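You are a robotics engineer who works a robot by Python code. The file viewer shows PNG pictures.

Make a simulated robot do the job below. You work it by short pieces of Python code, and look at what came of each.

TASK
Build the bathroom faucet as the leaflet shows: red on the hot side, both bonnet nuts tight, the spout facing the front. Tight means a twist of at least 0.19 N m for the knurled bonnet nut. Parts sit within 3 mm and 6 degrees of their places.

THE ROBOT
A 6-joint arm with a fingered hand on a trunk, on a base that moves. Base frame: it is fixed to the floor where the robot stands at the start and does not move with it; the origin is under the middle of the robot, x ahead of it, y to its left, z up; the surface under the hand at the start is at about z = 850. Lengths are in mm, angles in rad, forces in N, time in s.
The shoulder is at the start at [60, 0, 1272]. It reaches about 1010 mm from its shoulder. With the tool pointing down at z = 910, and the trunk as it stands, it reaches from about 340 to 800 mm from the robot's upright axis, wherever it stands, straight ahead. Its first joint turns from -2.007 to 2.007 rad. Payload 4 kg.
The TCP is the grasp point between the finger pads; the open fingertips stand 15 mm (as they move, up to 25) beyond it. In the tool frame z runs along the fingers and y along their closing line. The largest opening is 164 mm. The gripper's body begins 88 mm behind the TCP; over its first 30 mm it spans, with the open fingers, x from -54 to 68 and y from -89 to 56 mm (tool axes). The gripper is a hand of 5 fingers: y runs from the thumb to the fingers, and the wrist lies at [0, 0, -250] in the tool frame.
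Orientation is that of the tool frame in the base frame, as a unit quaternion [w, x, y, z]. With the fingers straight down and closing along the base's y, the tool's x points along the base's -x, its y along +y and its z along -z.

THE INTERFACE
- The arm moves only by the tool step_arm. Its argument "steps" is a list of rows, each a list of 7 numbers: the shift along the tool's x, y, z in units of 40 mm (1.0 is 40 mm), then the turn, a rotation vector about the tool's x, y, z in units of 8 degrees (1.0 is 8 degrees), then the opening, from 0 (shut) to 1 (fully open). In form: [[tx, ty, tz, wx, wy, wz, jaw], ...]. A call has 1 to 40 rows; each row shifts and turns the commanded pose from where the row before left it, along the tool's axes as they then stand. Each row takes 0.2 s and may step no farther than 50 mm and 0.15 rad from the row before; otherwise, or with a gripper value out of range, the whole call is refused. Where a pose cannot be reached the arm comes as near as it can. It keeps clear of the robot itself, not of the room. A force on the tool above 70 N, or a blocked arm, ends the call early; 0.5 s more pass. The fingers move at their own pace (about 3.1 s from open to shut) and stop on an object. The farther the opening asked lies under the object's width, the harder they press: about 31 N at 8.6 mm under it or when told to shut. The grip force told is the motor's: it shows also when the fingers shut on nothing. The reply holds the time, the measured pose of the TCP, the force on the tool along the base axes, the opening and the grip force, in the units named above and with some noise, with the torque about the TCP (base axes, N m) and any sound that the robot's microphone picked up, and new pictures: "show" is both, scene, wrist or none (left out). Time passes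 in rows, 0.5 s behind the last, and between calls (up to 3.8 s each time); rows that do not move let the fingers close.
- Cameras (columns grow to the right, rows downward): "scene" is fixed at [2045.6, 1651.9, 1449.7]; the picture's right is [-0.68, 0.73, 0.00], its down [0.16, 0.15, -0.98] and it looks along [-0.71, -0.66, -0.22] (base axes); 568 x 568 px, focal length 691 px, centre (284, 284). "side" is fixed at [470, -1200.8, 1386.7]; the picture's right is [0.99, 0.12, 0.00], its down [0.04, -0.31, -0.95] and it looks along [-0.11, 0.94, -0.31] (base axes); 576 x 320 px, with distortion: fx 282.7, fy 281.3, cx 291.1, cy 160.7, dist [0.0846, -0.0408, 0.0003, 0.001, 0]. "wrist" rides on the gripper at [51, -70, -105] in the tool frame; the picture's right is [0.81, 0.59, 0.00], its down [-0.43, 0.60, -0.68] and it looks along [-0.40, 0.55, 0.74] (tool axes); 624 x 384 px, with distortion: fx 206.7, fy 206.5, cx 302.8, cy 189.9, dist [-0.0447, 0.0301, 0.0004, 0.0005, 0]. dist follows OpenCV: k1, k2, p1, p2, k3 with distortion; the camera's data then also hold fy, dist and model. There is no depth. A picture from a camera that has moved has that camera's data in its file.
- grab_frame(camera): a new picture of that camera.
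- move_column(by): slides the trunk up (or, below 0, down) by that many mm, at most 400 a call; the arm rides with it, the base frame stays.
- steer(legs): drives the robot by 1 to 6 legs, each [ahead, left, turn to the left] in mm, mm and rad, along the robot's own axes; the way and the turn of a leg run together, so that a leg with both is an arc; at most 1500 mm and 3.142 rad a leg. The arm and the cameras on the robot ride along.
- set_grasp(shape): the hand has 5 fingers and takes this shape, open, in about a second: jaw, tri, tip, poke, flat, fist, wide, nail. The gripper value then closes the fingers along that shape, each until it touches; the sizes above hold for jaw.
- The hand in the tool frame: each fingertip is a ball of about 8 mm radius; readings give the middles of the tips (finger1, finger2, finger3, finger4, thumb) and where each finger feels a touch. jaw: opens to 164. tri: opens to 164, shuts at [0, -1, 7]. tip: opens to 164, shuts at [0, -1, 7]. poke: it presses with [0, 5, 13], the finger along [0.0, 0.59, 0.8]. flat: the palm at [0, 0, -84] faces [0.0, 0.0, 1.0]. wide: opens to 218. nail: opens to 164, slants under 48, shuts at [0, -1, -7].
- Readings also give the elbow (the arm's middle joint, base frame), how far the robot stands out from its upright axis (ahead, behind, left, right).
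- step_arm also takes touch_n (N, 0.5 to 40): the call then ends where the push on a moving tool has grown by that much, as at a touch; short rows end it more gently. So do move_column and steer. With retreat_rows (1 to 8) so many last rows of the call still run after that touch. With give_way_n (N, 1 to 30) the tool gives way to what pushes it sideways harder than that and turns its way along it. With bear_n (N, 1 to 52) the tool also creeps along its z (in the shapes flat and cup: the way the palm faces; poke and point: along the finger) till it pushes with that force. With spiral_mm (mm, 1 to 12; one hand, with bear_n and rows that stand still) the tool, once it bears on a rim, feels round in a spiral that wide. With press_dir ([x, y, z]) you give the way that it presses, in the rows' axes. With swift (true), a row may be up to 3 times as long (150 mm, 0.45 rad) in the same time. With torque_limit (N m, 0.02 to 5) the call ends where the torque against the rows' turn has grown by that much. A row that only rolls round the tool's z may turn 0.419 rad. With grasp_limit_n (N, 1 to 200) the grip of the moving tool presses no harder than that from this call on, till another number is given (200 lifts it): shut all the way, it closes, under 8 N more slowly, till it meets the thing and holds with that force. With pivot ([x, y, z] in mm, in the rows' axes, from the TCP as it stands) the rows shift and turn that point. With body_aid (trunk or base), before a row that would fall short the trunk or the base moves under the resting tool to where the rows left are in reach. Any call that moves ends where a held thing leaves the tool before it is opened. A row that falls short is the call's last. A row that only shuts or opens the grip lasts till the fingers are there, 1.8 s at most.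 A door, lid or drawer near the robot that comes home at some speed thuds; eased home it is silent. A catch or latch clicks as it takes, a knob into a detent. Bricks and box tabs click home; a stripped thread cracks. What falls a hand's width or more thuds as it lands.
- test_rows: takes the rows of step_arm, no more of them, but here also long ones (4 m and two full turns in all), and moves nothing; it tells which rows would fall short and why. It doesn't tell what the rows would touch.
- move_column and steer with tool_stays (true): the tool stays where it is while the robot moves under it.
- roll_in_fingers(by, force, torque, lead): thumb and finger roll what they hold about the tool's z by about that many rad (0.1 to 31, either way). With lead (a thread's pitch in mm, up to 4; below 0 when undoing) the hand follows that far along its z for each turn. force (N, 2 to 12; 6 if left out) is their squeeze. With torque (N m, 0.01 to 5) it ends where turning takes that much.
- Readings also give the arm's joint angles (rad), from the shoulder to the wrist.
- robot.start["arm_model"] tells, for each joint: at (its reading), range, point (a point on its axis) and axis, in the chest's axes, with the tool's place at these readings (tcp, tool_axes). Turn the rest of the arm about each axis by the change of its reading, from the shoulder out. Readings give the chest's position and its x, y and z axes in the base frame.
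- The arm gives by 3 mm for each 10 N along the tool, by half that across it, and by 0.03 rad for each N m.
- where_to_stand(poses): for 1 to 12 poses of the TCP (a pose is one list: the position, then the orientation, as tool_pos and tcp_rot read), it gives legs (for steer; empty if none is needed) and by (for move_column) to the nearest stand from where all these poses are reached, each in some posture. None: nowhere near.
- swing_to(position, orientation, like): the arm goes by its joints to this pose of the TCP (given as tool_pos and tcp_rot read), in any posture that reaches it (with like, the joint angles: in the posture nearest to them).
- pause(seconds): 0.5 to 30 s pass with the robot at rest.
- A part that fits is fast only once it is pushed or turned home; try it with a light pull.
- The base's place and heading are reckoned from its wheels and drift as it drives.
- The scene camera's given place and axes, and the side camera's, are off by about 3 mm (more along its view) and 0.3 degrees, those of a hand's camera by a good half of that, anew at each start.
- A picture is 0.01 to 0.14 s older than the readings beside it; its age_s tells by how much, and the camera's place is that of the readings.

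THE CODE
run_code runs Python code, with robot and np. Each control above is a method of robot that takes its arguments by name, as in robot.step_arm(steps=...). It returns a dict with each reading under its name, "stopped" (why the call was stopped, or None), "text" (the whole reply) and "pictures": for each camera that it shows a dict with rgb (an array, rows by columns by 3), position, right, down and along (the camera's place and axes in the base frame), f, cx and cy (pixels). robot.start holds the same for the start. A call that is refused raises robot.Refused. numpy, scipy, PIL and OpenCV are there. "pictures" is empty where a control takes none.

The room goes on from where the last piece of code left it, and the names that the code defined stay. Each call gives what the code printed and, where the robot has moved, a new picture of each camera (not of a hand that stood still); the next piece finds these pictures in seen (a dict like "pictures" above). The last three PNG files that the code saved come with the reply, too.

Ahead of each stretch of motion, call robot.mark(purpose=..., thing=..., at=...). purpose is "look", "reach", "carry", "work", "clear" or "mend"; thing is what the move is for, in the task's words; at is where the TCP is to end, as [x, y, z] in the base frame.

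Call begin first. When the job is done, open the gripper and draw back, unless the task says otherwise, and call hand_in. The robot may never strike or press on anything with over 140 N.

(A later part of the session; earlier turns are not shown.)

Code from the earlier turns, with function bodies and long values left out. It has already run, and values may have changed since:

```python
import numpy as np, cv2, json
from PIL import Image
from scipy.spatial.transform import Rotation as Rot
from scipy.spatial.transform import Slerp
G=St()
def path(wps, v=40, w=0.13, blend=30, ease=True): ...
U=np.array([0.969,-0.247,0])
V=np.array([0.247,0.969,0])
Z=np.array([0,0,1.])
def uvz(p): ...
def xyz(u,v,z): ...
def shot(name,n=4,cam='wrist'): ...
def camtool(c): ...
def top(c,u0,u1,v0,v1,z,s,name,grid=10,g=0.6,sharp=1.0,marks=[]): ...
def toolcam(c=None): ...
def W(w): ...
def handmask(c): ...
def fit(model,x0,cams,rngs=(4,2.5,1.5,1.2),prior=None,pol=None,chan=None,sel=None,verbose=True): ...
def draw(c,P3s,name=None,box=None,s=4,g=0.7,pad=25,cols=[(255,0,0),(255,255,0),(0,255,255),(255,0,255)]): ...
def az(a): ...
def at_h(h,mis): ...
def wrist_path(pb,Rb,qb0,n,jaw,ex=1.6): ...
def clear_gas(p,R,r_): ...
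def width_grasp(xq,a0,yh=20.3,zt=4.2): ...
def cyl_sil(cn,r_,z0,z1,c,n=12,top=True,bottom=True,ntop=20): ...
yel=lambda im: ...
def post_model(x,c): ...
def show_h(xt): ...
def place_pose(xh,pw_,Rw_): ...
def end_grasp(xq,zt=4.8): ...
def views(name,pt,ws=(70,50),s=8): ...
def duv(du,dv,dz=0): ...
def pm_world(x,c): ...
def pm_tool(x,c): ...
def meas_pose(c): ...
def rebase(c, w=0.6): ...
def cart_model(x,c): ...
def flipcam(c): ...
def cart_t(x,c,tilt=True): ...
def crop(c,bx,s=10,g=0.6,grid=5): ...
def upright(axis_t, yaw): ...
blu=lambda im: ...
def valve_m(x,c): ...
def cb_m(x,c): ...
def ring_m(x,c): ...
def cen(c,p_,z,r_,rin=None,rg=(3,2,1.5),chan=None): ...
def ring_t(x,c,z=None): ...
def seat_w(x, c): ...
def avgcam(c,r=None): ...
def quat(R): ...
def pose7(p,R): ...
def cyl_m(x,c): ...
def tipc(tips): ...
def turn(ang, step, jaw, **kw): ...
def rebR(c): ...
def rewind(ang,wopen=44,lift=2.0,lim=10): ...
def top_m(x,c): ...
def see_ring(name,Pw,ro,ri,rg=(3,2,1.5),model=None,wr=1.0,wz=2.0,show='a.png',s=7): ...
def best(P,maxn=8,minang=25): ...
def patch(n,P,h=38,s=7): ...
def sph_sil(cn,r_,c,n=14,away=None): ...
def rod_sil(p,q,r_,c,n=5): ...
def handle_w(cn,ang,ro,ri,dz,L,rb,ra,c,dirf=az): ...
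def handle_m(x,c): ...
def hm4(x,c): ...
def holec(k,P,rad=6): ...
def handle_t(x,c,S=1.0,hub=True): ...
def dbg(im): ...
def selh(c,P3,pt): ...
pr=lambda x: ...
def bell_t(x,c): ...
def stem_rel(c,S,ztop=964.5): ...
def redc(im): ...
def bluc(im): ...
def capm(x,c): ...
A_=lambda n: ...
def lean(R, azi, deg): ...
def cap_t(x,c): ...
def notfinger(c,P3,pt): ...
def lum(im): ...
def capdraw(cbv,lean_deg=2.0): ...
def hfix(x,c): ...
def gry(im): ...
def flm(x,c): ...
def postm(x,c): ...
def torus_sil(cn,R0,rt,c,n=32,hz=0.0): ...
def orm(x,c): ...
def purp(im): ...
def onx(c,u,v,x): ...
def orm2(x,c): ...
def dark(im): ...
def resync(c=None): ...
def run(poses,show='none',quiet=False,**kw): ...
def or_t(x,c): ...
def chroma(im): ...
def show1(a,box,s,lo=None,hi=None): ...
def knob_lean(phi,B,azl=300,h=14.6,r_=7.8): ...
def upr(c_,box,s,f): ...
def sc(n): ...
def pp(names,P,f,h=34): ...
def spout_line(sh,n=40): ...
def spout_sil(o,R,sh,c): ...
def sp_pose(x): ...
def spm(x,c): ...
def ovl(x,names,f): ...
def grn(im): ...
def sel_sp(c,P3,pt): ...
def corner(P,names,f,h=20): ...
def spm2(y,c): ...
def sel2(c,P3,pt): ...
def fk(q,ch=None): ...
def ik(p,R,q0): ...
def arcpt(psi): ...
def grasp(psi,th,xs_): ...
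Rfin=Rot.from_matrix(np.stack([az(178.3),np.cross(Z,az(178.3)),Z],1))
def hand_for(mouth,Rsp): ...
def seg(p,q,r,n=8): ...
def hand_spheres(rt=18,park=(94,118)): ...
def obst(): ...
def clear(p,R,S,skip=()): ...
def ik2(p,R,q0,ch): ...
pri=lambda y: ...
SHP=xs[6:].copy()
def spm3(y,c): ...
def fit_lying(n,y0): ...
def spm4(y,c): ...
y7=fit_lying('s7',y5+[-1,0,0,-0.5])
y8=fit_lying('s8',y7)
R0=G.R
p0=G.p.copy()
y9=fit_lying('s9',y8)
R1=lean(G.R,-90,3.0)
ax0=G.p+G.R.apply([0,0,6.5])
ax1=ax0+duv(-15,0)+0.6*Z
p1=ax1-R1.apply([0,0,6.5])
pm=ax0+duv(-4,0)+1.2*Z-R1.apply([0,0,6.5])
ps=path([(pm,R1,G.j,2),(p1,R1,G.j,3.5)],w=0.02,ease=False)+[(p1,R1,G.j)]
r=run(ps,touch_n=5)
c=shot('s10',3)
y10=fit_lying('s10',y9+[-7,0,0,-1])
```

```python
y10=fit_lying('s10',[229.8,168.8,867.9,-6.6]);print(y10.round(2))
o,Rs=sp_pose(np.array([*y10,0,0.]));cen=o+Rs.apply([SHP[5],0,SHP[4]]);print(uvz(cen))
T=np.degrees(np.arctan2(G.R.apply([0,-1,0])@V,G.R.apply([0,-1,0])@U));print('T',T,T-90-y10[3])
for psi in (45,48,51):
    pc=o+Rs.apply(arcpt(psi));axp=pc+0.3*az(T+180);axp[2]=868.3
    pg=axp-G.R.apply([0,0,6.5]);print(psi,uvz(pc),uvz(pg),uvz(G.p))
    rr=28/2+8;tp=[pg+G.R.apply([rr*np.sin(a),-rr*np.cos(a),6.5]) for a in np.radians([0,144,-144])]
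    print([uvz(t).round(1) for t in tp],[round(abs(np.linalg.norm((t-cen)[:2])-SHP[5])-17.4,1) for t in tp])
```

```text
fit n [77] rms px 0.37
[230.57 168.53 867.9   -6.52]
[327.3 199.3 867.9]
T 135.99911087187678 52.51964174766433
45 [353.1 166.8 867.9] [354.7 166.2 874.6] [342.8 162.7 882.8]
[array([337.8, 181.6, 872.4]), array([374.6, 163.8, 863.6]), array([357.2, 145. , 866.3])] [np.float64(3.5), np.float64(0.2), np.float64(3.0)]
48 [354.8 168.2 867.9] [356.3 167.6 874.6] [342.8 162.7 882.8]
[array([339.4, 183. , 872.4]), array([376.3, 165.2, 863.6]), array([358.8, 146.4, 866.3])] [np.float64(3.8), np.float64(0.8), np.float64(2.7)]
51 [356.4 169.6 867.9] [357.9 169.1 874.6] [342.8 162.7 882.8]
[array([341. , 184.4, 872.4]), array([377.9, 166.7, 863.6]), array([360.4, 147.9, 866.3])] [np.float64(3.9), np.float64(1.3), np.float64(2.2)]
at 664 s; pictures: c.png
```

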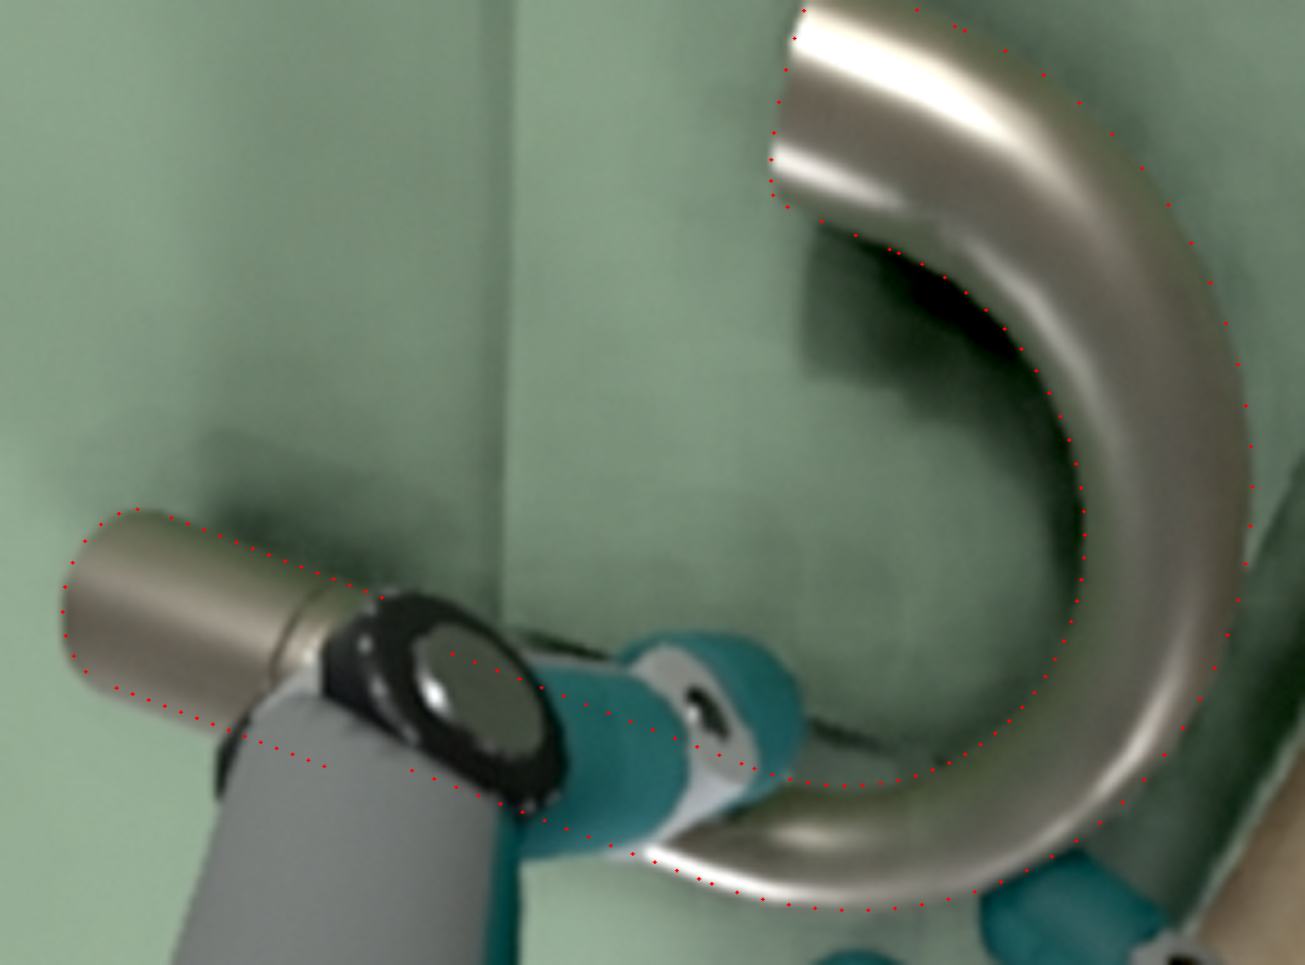

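```python
R1=Rot.from_euler('z',-3,degrees=True)*G.R
ax0=G.p+G.R.apply([0,0,6.5]);ax1=xyz(352.9,166.2,867.4)
tool=lambda ax,R:ax-R.apply([0,0,6.5])
axm=ax1.copy();axm[2]=ax0[2]-1
robot.mark(purpose='reach',thing='spout',at=[float(x) for x in tool(ax1,R1)])
sl=Slerp([0,1],Rot.concatenate([G.R,R1]));j0=G.j
ps=[(tool(ax0+(axm-ax0)*t,sl(t)),sl(t),j) for t,j in [(0.3,j0),(0.65,j0),(1,W(25.5))]]+[(tool(axm,R1),R1,W(25.5))]
ps+=[(tool(axm+(ax1-axm)*t,R1),R1,W(25.5)) for t in (0.3,0.6,0.8,1.0)]
r=run(ps,touch_n=3)
c,cs=views('s11',xyz(370+30,170,880),ws=(50,45),s=9)
pm_=camtool(avgcam(c))[0];print(uvz(pm_),uvz(G.p),r['fingertips'])
print([uvz(pm_+G.R.apply(t_)).round(1) for t_ in r['fingertips']])
y11=fit_lying('s11',y10);print(y11.round(2))
```

```text
{'t': 665.9, 'stopped': None, 'tool_pos': [848.1, -82.2, 875.8], 'wrist_force': [-0.3, 0.1, 3.2], 'wrist_torque': [-0.05, -0.08, -0.03], 'grip_width': 25.4, 'finger_force': 0.1}
   yaw/tilt [-150.1   -5.8  -10.7] joints [-0.145, 0.361, 0.0, 2.433, -0.518, 0.175, -1.712]
    touch : [None, [21.0, 28.2, 3.1], None, None, None]
    joints allow a turn about the tool's z of : [4.712, -1.396]
    stops so far : 1, the hardest at 89 N
[354.6 165.7 875.2] [354.2 165.8 873.7] [[112.9, -36.9, -11.1], [12.5, 15.8, 7.3], [-12.0, 17.2, 6.0], [-112.1, -37.4, -10.2], [-0.2, -19.6, 6.8]]
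[array([412.7, 269.7, 881. ]), array([372.6, 163.4, 863.8]), array([356.3, 145.4, 867.4]), array([251.6, 114.3, 903.9]), array([339.9, 180. , 872.2])]
fit n [74] rms px 0.43
[230.2  168.52 868.01  -6.62]
at 666 s; pictures: scene, wrist, side, a.png, b.png, c.png
```

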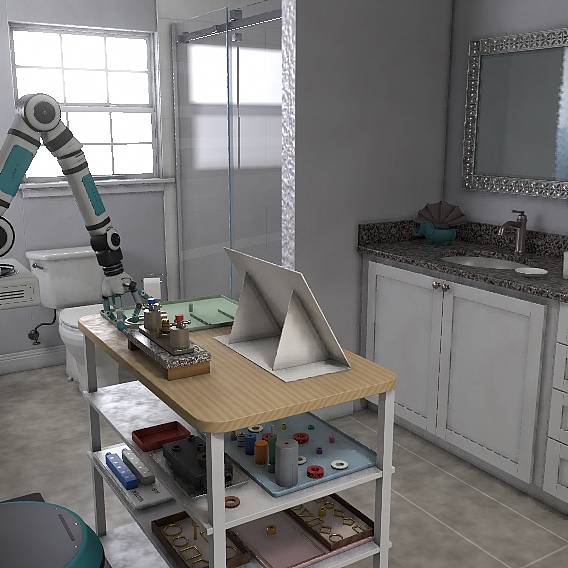

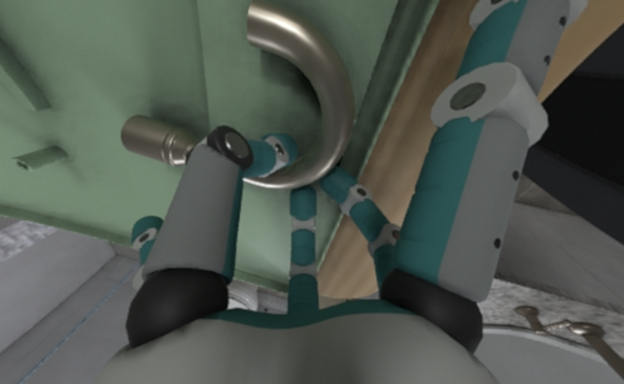

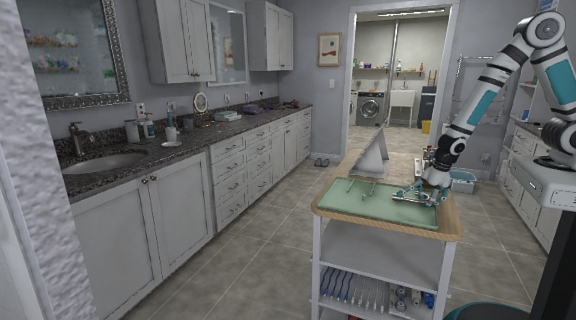

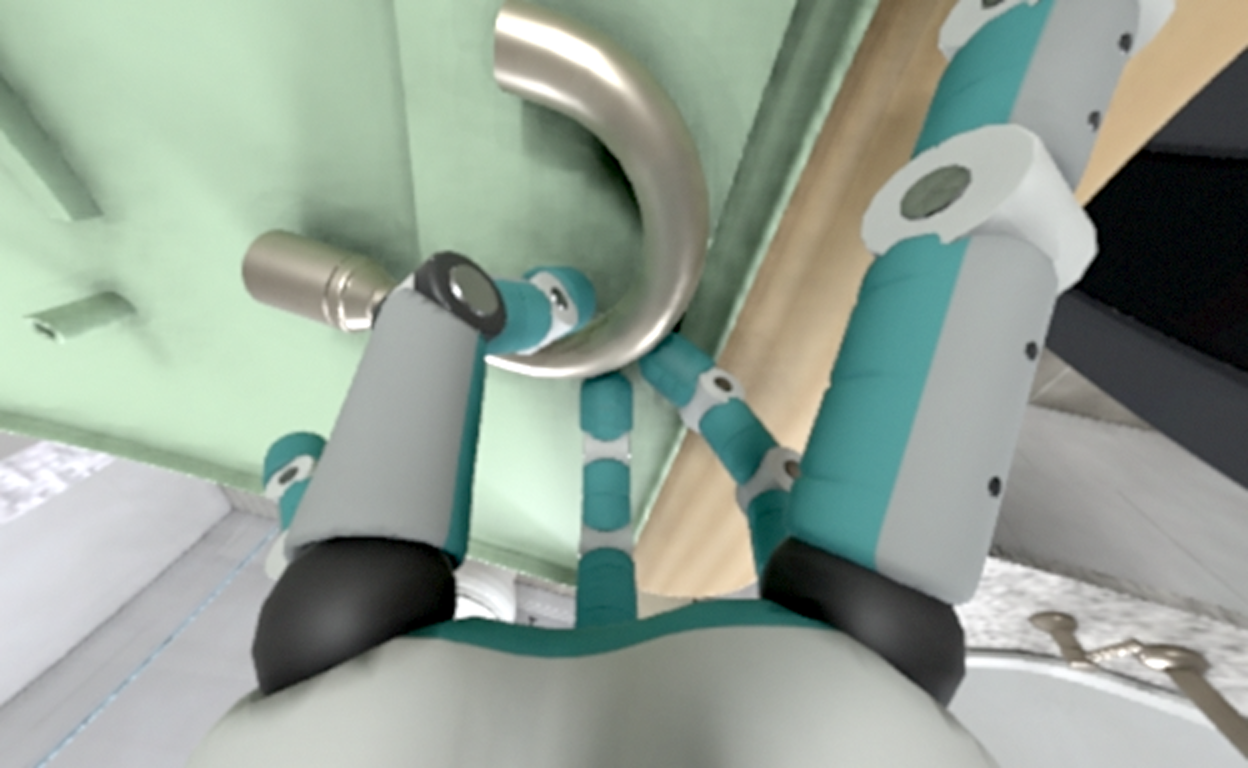

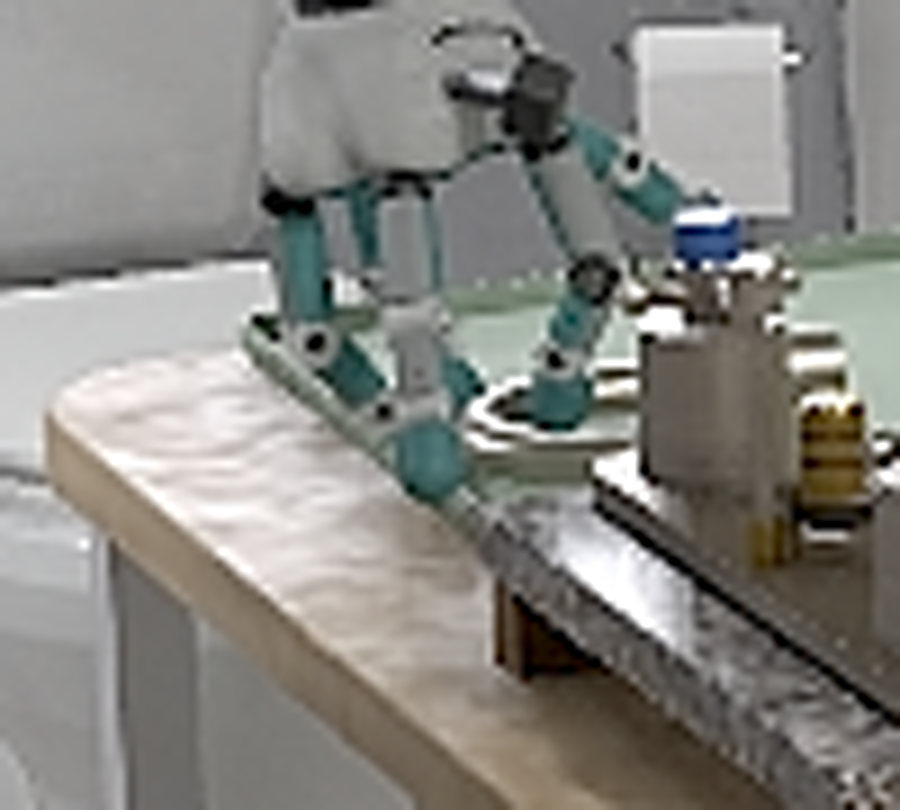

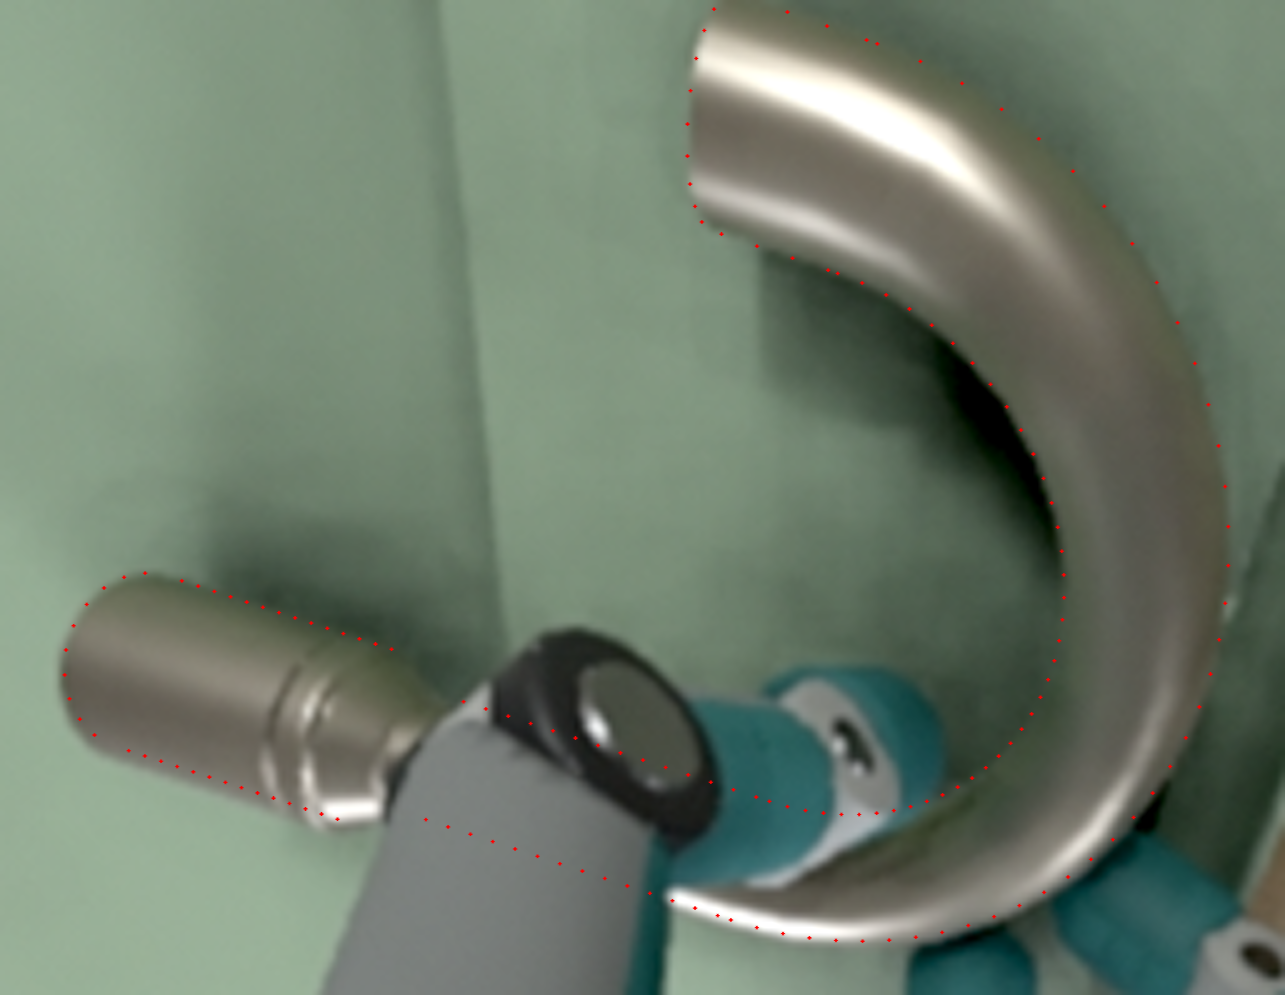

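```python
R0=G.R;p1=G.p+duv(-1.5,0)+1.2*Z
r=run([(p1,R0,G.j),(p1,R0,G.j)])
if any(t is not None for t in (r.get('touch') or [])): print('still touching')
else:
    r=run([(p1,R0,0),(p1,R0,0)],grasp_limit_n=16)
c,cs=views('s12',xyz(370+30,170,880),ws=(50,45),s=9)
pm_=camtool(avgcam(c))[0];print(uvz(pm_),uvz(G.p),r['fingertips'])
print([uvz(pm_+G.R.apply(t_)).round(1) for t_ in r['fingertips']])
y12=fit_lying('s12',y11);print(y12.round(2))
```

```text
{'t': 666.7, 'stopped': None, 'tool_pos': [845.7, -80.2, 875.6], 'wrist_force': [0.1, -1.0, -0.4], 'wrist_torque': [-0.02, 0.0, 0.01], 'grip_width': 26.2, 'finger_force': 0.0}
   yaw/tilt [-150.1   -5.8  -10.7] joints [-0.143, 0.363, 0.0, 2.429, -0.51, 0.178, -1.723]
    joints allow a turn about the tool's z of : [4.712, -1.396]
    stops so far : 1, the hardest at 89 N
{'t': 668.2, 'stopped': None, 'tool_pos': [845.4, -80.0, 875.2], 'wrist_force': [1.1, -0.2, -0.1], 'wrist_torque': [-0.01, 0.01, -0.06], 'grip_width': 19.1, 'finger_force': 16.0}
   yaw/tilt [-150.3   -5.7  -10.8] joints [-0.143, 0.365, 0.0, 2.428, -0.511, 0.176, -1.719]
    mean force : [0.12, -0.18, 0.02]
    touch : [None, [8.6, 7.8, 5.7], [-6.7, 6.5, 5.4], None, [-0.6, -9.9, 6.0]]
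    joints allow a turn about the tool's z of : [4.712, -1.396]
    stops so far : 1, the hardest at 89 N
[352.1 166.5 874.9] [352.7 165.8 874.9] [[98.7, -31.9, -0.3], [8.2, 14.3, 5.4], [-8.3, 13.5, 5.7], [-100.2, -32.2, -1.3], [0.2, -15.1, 5.6]]
[array([401.2, 257.7, 870.7]), array([366.4, 162.2, 866. ]), array([354.1, 151.4, 867.6]), array([259.3, 120.1, 892.7]), array([341. , 177.8, 872.2])]
fit n [80] rms px 0.44
[229.95 168.28 867.99  -5.79]
at 668 s; pictures: scene, wrist, side, a.png, b.png, c.png
```

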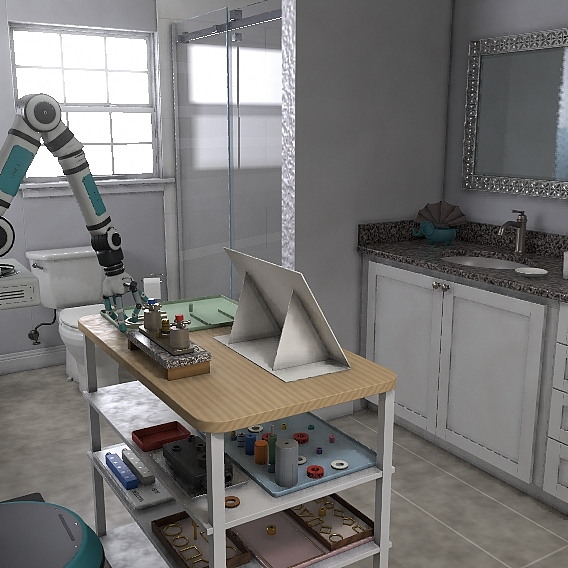

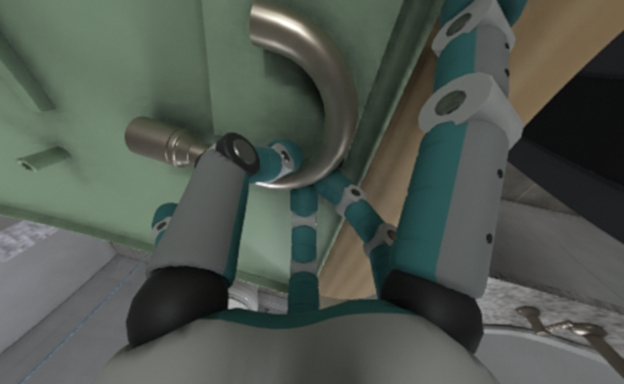

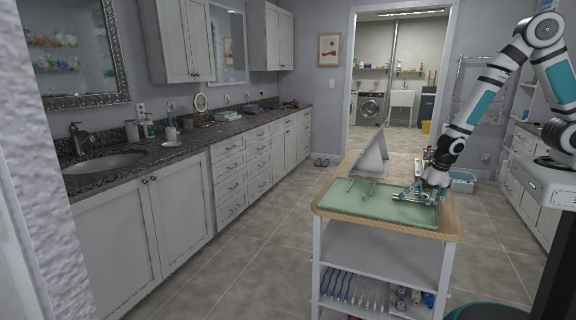

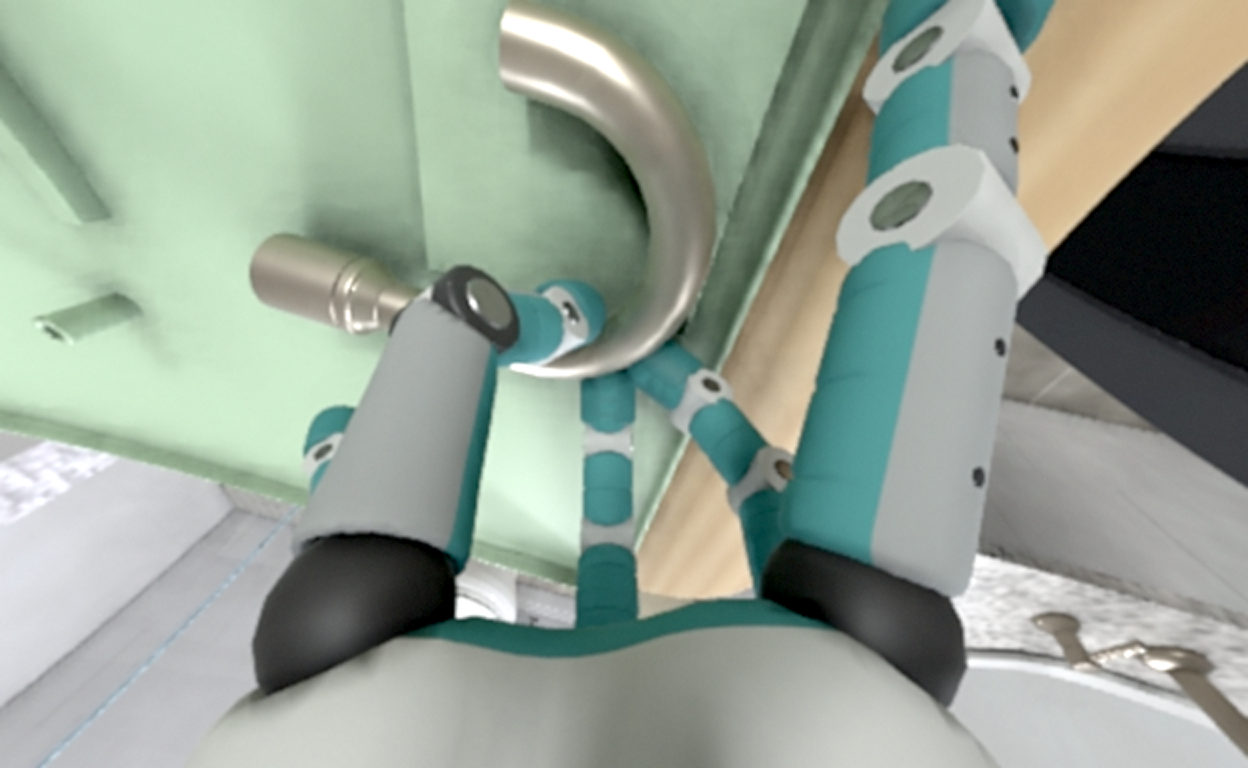

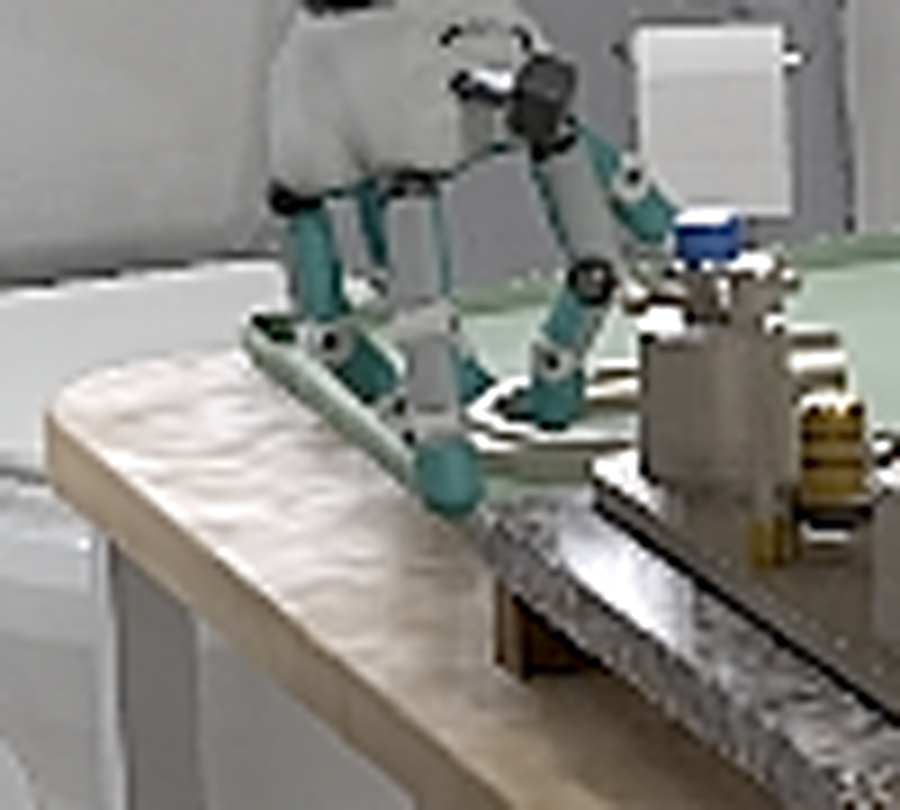

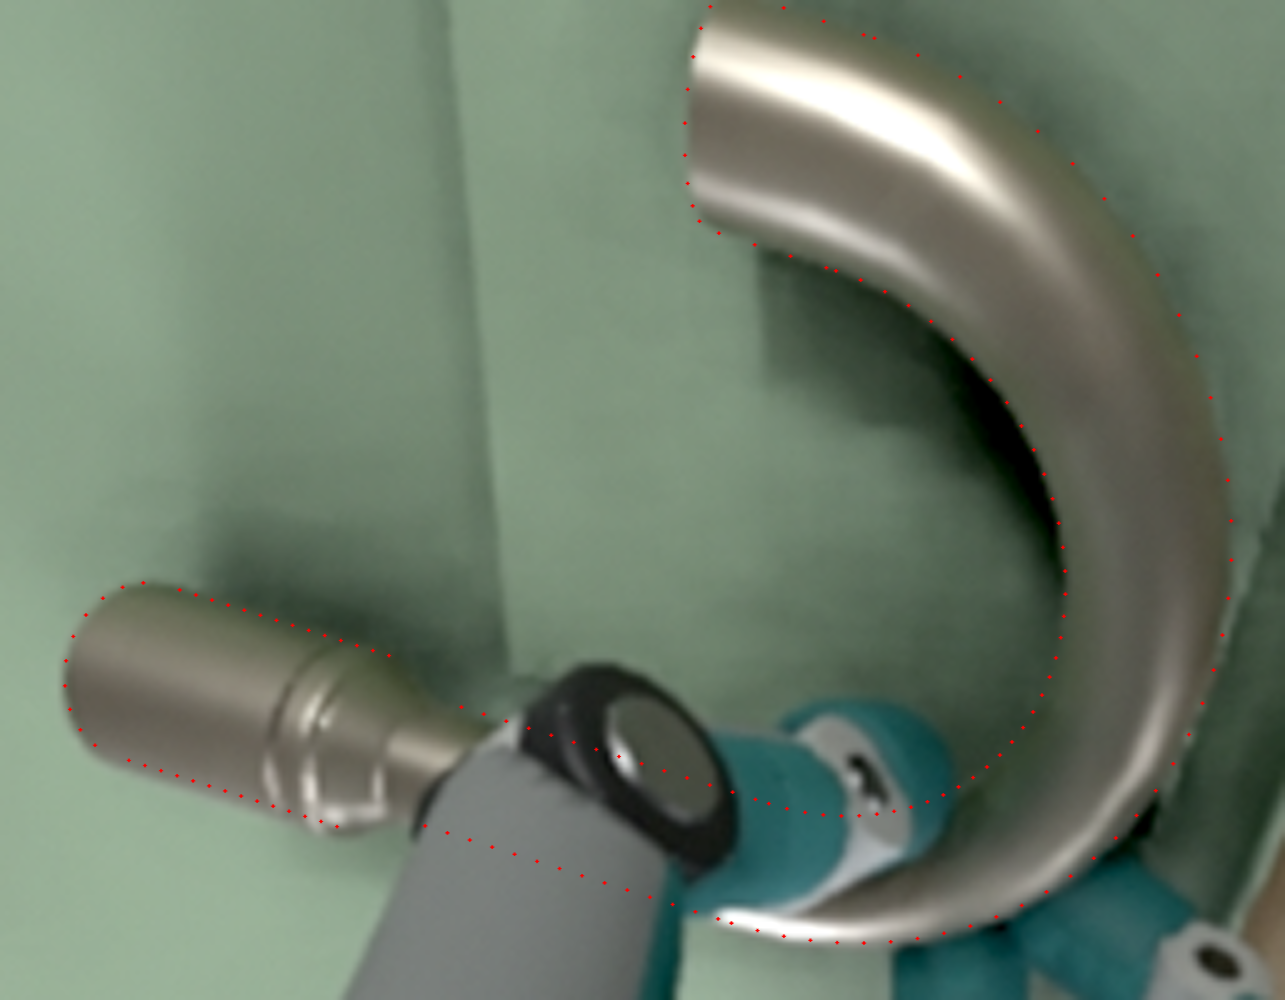

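```python
R0=G.R;p0=G.p.copy()
robot.mark(purpose='carry',thing='spout',at=[float(x) for x in xyz(369,510,1055)])
r=run([(p0+d*Z,R0,0) for d in (1,3,6,10,14,18,18,18)],grasp_limit_n=26)
c,cs=views('s13',xyz(370+30,170,890),ws=(50,45),s=9)
print(r['fingertips'])
y0=np.array([y12[0],y12[1],882,y12[3],2,0.]);k=A_('s13')
y13=fit(spm4,y0,[k],rngs=(8,6,4,3,2,1.5,1.2),prior=lambda y:(y-y0)/np.array([20,20,20,10,10,10])*0.5,sel=sel2);print(y13.round(2))
draw(k,[spm4(y13,k)[0]],'c.png',s=5,pad=12);
```

```text
{'t': 670.0, 'stopped': None, 'tool_pos': [846.2, -79.4, 891.6], 'wrist_force': [0.2, 0.1, -1.6], 'wrist_torque': [-0.01, -0.03, -0.01], 'grip_width': 18.6, 'finger_force': 26.5}
   yaw/tilt [-150.3   -5.7  -10.7] joints [-0.141, 0.305, 0.0, 2.435, -0.393, 0.223, -1.843]
    mean force : [0.34, 0.16, -1.75]
    touch : [None, [7.8, 6.9, 5.0], [-7.3, 6.9, 5.8], None, [0.4, -10.8, 6.6]]
    joints allow a turn about the tool's z of : [4.887, -1.222]
    stops so far : 1, the hardest at 89 N
[[90.2, -28.3, 5.3], [8.7, 11.1, 4.8], [-8.1, 12.6, 6.1], [-88.3, -28.5, 5.4], [0.2, -15.1, 5.6]]
fit n [79] rms px 0.34
[229.44 168.73 883.7   -5.7    1.21  -1.37]
at 670 s; pictures: scene, wrist, side, a.png, b.png, c.png
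```

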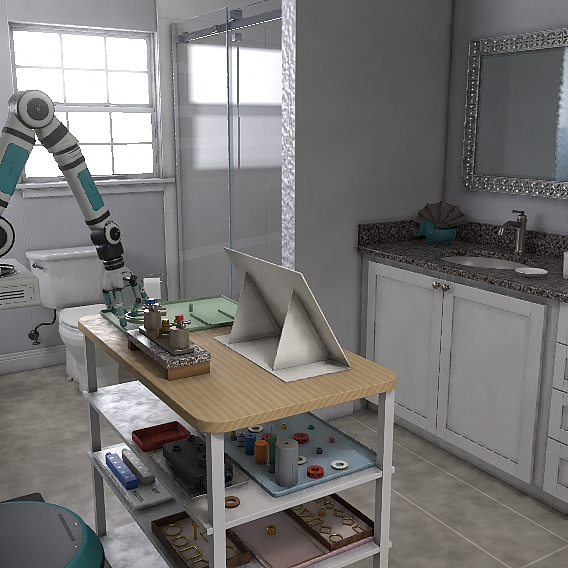

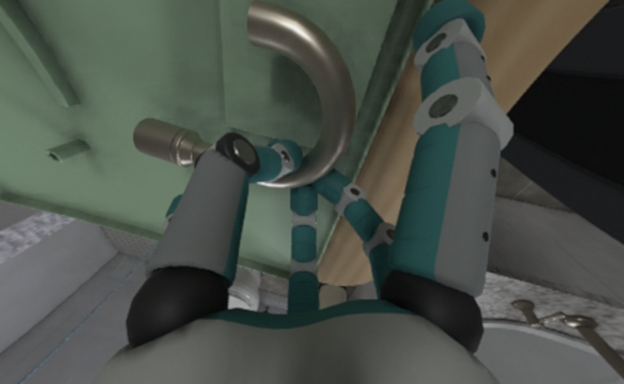

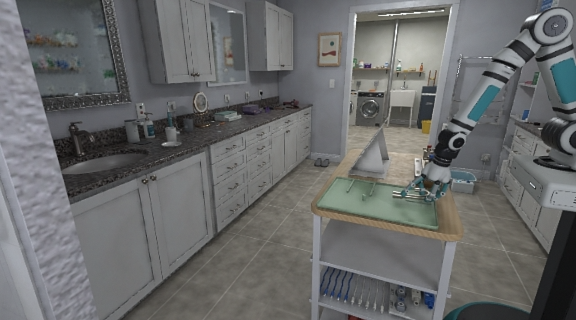

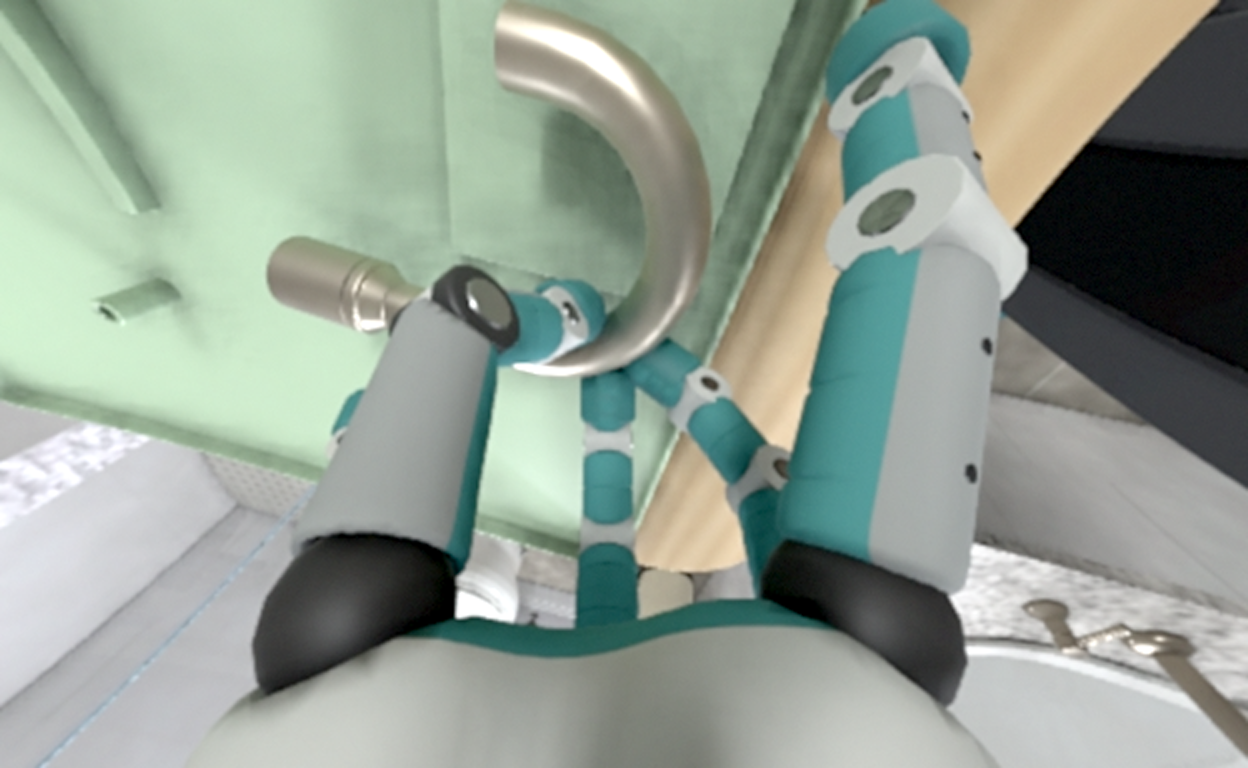

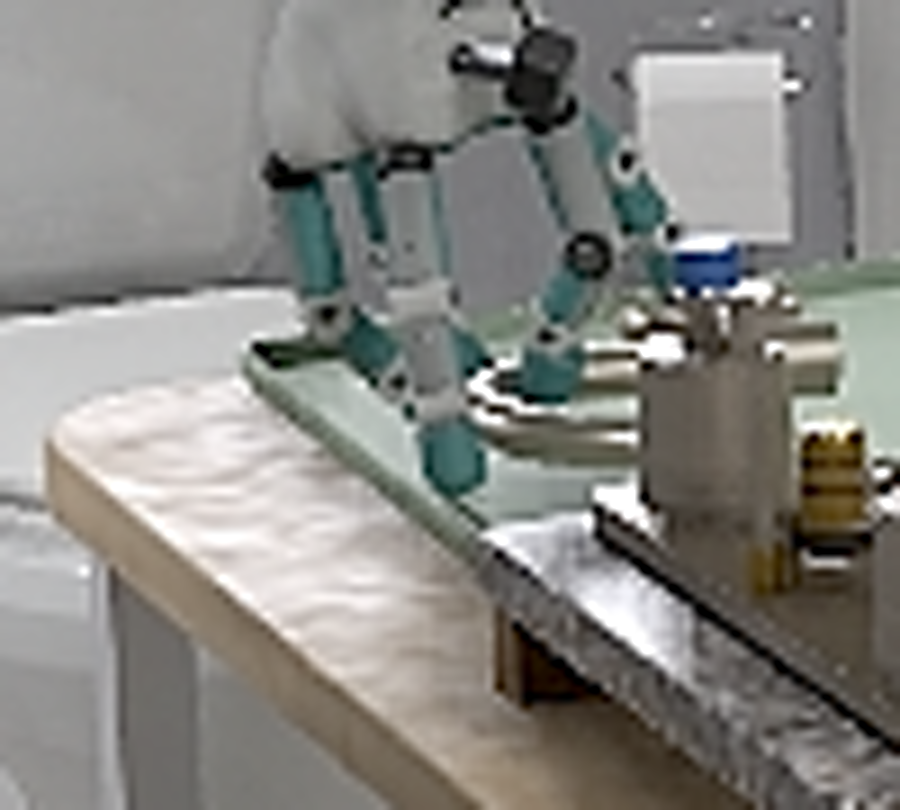

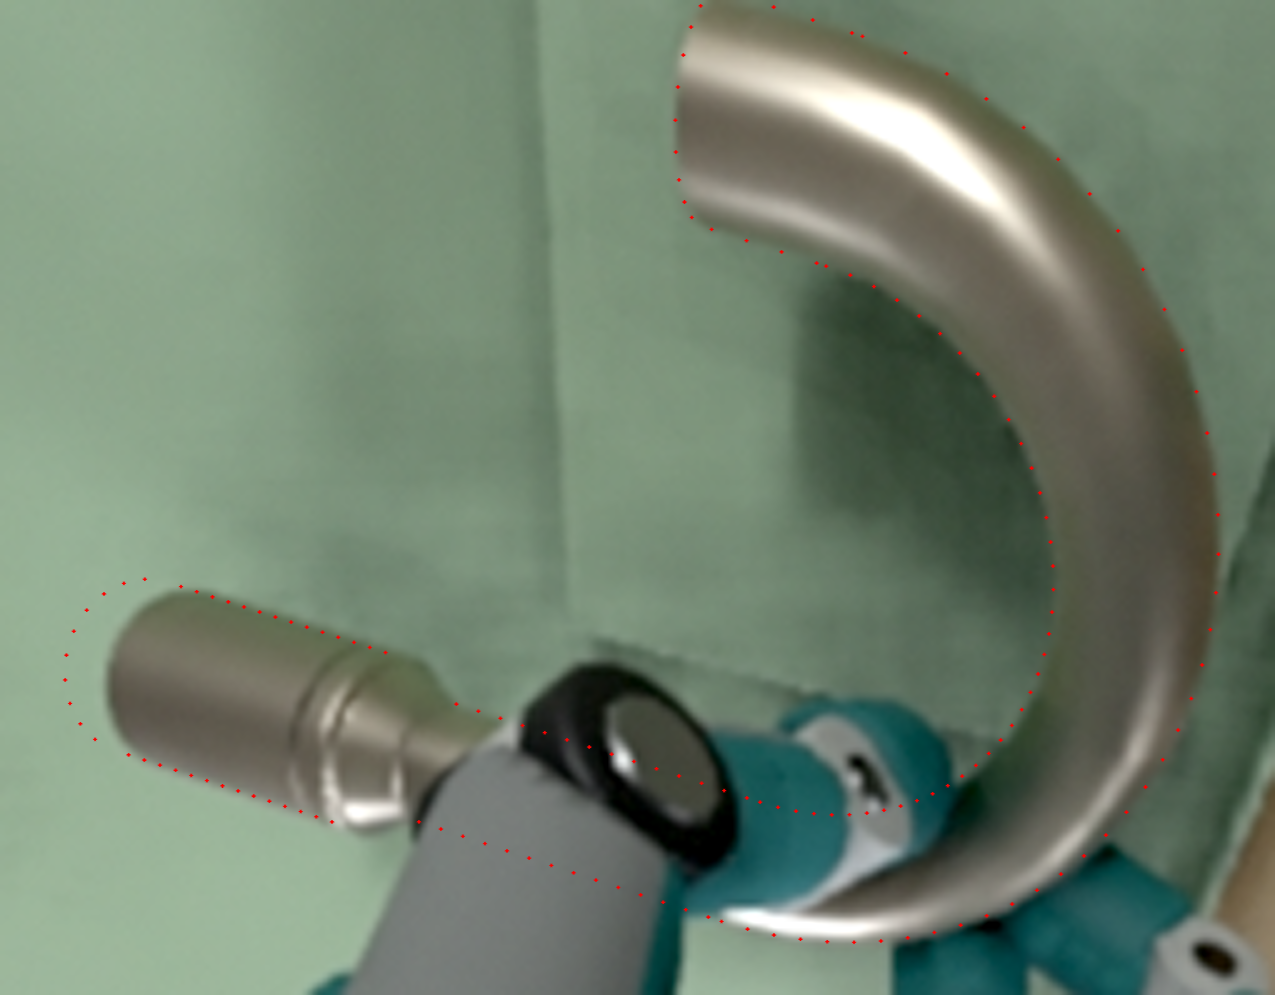

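```python
k=A_('s13')
best_=None
for pit in (3,5,7):
    y0=np.array([y12[0],y12[1],885-123*np.radians(pit),y12[3]-0.5,pit,-1.]);
    y=fit(spm4,y0,[k],rngs=(4,3,2,1.5,1.2),prior=lambda y:(y-y0)/np.array([20,20,20,10,10,10])*0.5,sel=sel2);print(y.round(2))
    if best_ is None or G.fitdata[0][3].sum()>best_[0]: best_=(G.fitdata[0][3].sum(),y)
y13=best_[1];draw(k,[spm4(y13,k)[0]],'c.png',s=5,pad=12)
tp_,tR_=camtool(k)
o,Rs=sp_pose(y13);ph=tR_.inv().apply(o-tp_);Rh=tR_.inv()*Rs
print(ph,Rh.as_matrix().round(3));print('tube at grasp',[(a,(ph+Rh.apply(arcpt(a))).round(1)) for a in (40,45,50)])
p,R=hand_for(xyz(381,520.7,931),Rfin);zt=R.apply([0,0,1.]);print(uvz(p),'tool z',zt@U,zt@V,zt[2])
```

```text
fit n [76] rms px 0.33
[230.77 166.   878.43  -4.11   5.03  -3.22]
fit n [61] rms px 0.3
[230.42 166.8  876.77  -4.64   4.2   -0.92]
fit n [61] rms px 0.3
[230.43 166.84 876.47  -4.66   4.34  -0.88]
[-86.70632308 -78.47700661  37.79570317] [[ 0.748 -0.116  0.653]
 [-0.656 -0.283  0.7  ]
 [ 0.103 -0.952 -0.288]]
tube at grasp [(40, array([-1.5, -1.3,  4.5])), (45, array([ 2.1, -1.1,  4. ])), (50, array([ 5.7, -1.1,  3.5]))]
[ 371.4  517.3 1053.5] tool z -0.07474817922303915 0.954767017236027 -0.28775881681568083
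at 670 s; pictures: c.png
```

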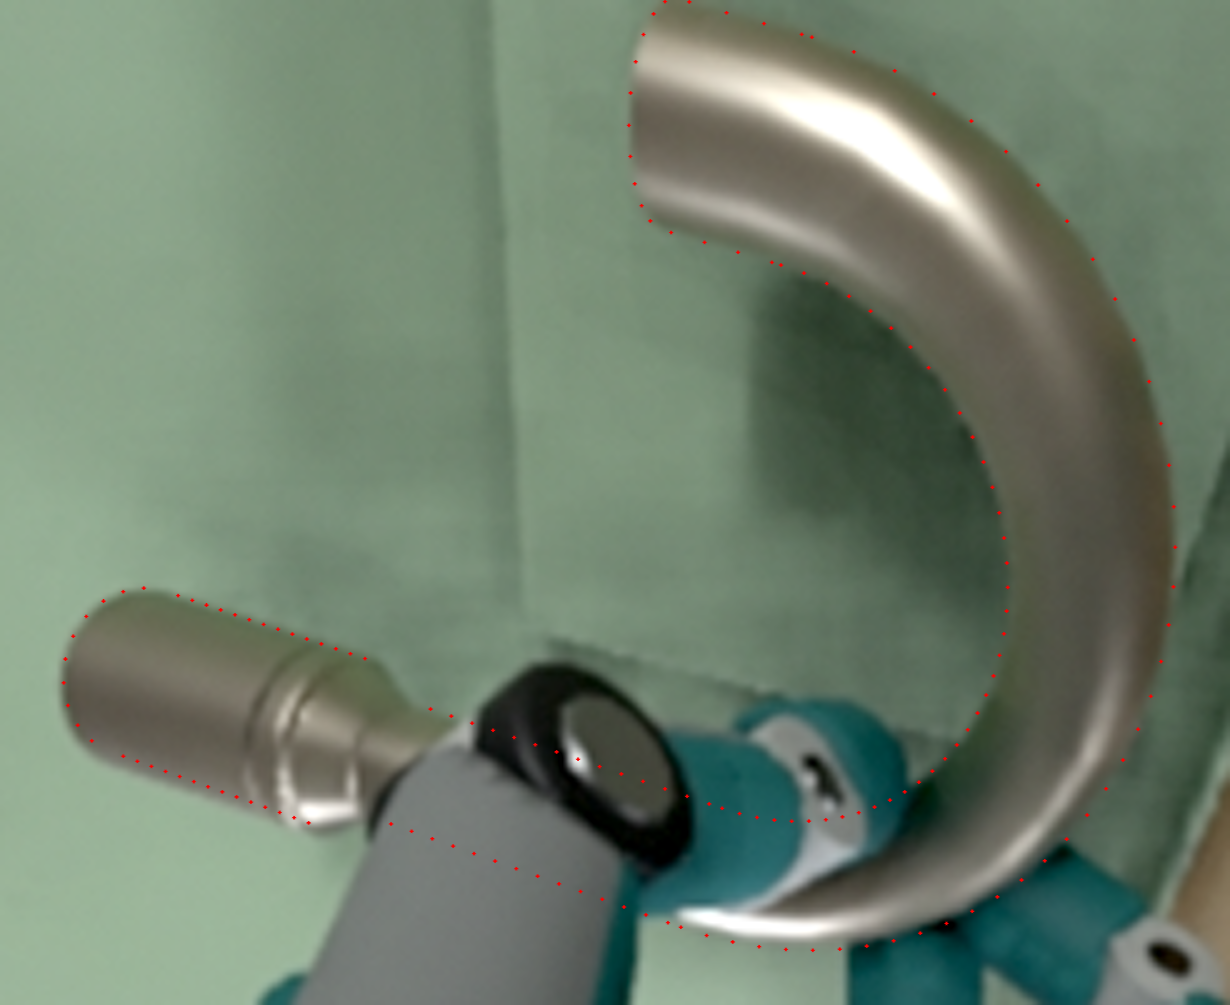

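```python
Rh0=Rh
def inh(x):
    R_=Rot.from_rotvec(np.radians(x[3:6]))*Rh0;return np.array([0,x[1],x[2]])-R_.apply(arcpt(x[0])),R_
def inh_m(x,c): return spout_sil(*inh(x),SHP,c)
def tcam(n):
    t=toolcam(G.pics[n]);t['hm']=handmask(G.pics[n]);return t
def fit_inh(n,x0,rngs=(3,2,1.5,1.2),sel=None,f='c.png',chan=None):
    t=tcam(n);x0=np.array(x0,float);xp=x0.copy();xp[1:3]=[-0.9,6.2]
    x=fit(inh_m,x0,[t],rngs=rngs,prior=lambda x:(x-xp)/np.array([10,0.5,0.7,10,10,10])*0.5,sel=sel,chan=chan)
    if f: draw(t,[inh_m(x,t)[0]],f,s=5,pad=14)
    return x
xh=fit_inh('s13',[42,-1,6,0,0,0],sel=sel2);print(xh.round(2));VIS=G.fitdata[0][3].copy()
ph,Rh=inh(xh);print(ph)
tips=np.array(G.last['fingertips'])
def hand_now():
    S=hand_spheres(16,park=(94,));P_,T_,r_,_,_=spout_line(SHP);S['spout']=[(ph+Rh.apply(a),b) for a,b in zip(P_,r_)];return S
S=hand_now()
ch=dict(G.last);ch['chest position']=list(np.array(G.last['chest position'])+45*Z)
resync(G.pics['s13'])
p_s=G.p+45*Z;R_s=G.R
pA,RA=hand_for(xyz(366,506,1003),Rfin);pB,RB=hand_for(xyz(376,519.5,982),Rfin)
sl=Slerp([0,1],Rot.concatenate([R_s,RA]))
wps=[(xyz(352,260,1030),sl(0.33),0),(xyz(345,390,1110),sl(0.72),0),(pA,RA,0),(pB,RB,0,7)]
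Gp=G.p.copy();G.p=p_s;ps=path(wps,v=24,w=0.1);G.p=Gp
q=np.array(G.last['joint angles'])
for i,(p,R,j) in enumerate(ps):
    q=ik2(p,R,q,ch)
    if i%2==0 or i==len(ps)-1: print(i,uvz(p).round(0),'mouth',uvz(p+R.apply(ph)).round(0),q.round(2),clear(p,R,S)[:2])
for zz in (970,960,950,940,931,922):
    p,R=hand_for(xyz(381,520.7,zz),Rfin);q=ik2(p,R,q,ch);print(zz,q.round(2),clear(p,R,S,skip=[('spout','post'),('spout','stone'),('spout','knob'),('spout','rod')]))
```

```text
fit n [76] rms px 0.34
[42.   -0.82  5.79  1.18 -0.09 -0.13]
[-86.84793643 -78.5999544   37.5849929 ]
0 [353. 174. 944.] mouth [231. 169. 927.] [-0.14  0.3   0.    2.42 -0.38  0.28 -1.9 ] [(105.4, 'f1', 'stone'), (115.5, 'spout', 'stone')]
2 [353. 200. 970.] mouth [235. 184. 939.] [-0.12  0.27  0.    2.35 -0.39  0.5  -2.07] [(95.1, 'f1', 'stone'), (96.9, 'f1', 'armC')]
4 [352. 227. 997.] mouth [242. 200. 950.] [-0.11  0.25  0.    2.28 -0.45  0.69 -2.2 ] [(79.2, 'f1', 'armC'), (92.0, 'f1', 'bellC')]
6 [ 352.  254. 1024.] mouth [252. 220. 961.] [-0.11  0.25  0.    2.23 -0.52  0.85 -2.32] [(86.4, 'f1', 'armC'), (89.5, 'f1', 'capC')]
8 [ 351.  284. 1045.] mouth [263. 246. 968.] [-0.1   0.26  0.    2.18 -0.62  0.97 -2.43] [(99.6, 'f1', 'capC'), (104.3, 'spout', 'armC')]
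10 [ 349.  316. 1064.] mouth [275. 277. 974.] [-0.08  0.28  0.    2.16 -0.73  1.06 -2.54] [(103.9, 'f2', 'armC'), (106.2, 'f3', 'armC')]
12 [ 347.  347. 1084.] mouth [289. 310. 982.] [-0.07  0.29  0.    2.15 -0.86  1.14 -2.64] [(89.1, 'spout', 'stone'), (91.9, 'spout', 'armC')]
14 [ 346.  379. 1103.] mouth [304. 347. 992.] [-0.05  0.29  0.    2.16 -1.    1.19 -2.74] [(69.4, 'spout', 'armC'), (74.9, 'spout', 'stone')]
16 [ 347.  414. 1113.] mouth [322. 391. 995.] [-0.01  0.3   0.    2.2  -1.17  1.2  -2.81] [(33.6, 'spout', 'armC'), (41.3, 'spout', 'capC')]
18 [ 351.  451. 1119.] mouth [342. 439. 997.] [ 0.05  0.32  0.    2.25 -1.37  1.2  -2.85] [(10.3, 'spout', 'armC'), (16.7, 'spout', 'capC')]
20 [ 355.  489. 1124.] mouth [ 360.  489. 1001.] [ 0.13  0.33  0.    2.31 -1.59  1.21 -2.88] [(32.3, 'spout', 'knob'), (32.4, 'spout', 'armC')]
22 [ 360.  506. 1118.] mouth [370. 511. 996.] [ 0.18  0.35  0.    2.33 -1.69  1.21 -2.86] [(14.5, 'spout', 'knob'), (19.8, 'spout', 'rod')]
24 [ 365.  513. 1107.] mouth [375. 518. 985.] [ 0.2   0.38  0.    2.34 -1.72  1.2  -2.82] [(8.0, 'spout', 'knob'), (12.5, 'spout', 'rod')]
25 [ 366.  514. 1104.] mouth [376. 520. 982.] [ 0.2   0.39  0.    2.34 -1.73  1.2  -2.81] [(6.6, 'spout', 'knob'), (10.0, 'spout', 'post')]
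970 [ 0.21  0.42  0.    2.35 -1.75  1.2  -2.77] [(10.2, 'f4', 'knob'), (19.9, 'f4', 'rod'), (49.8, 'f4', 'capC')]
960 [ 0.21  0.45  0.    2.35 -1.76  1.21 -2.75] [(7.1, 'f4', 'knob'), (14.3, 'f4', 'rod'), (42.0, 'f4', 'capC')]
950 [ 0.21  0.48  0.    2.34 -1.77  1.21 -2.72] [(6.9, 'f4', 'knob'), (11.5, 'f4', 'rod'), (35.1, 'f4', 'capC')]
940 [ 0.21  0.51  0.    2.34 -1.78  1.22 -2.7 ] [(8.8, 'f4', 'knob'), (11.4, 'f4', 'rod'), (28.2, 'f4', 'capC')]
931 [ 0.21  0.53  0.    2.33 -1.79  1.22 -2.68] [(11.4, 'f4', 'rod'), (13.4, 'f4', 'knob'), (22.2, 'f4', 'capC')]
922 [ 0.21  0.56  0.    2.32 -1.79  1.23 -2.65] [(11.5, 'f4', 'rod'), (16.4, 'f4', 'capC'), (19.6, 'f4', 'knob')]
at 670 s; pictures: c.png
```

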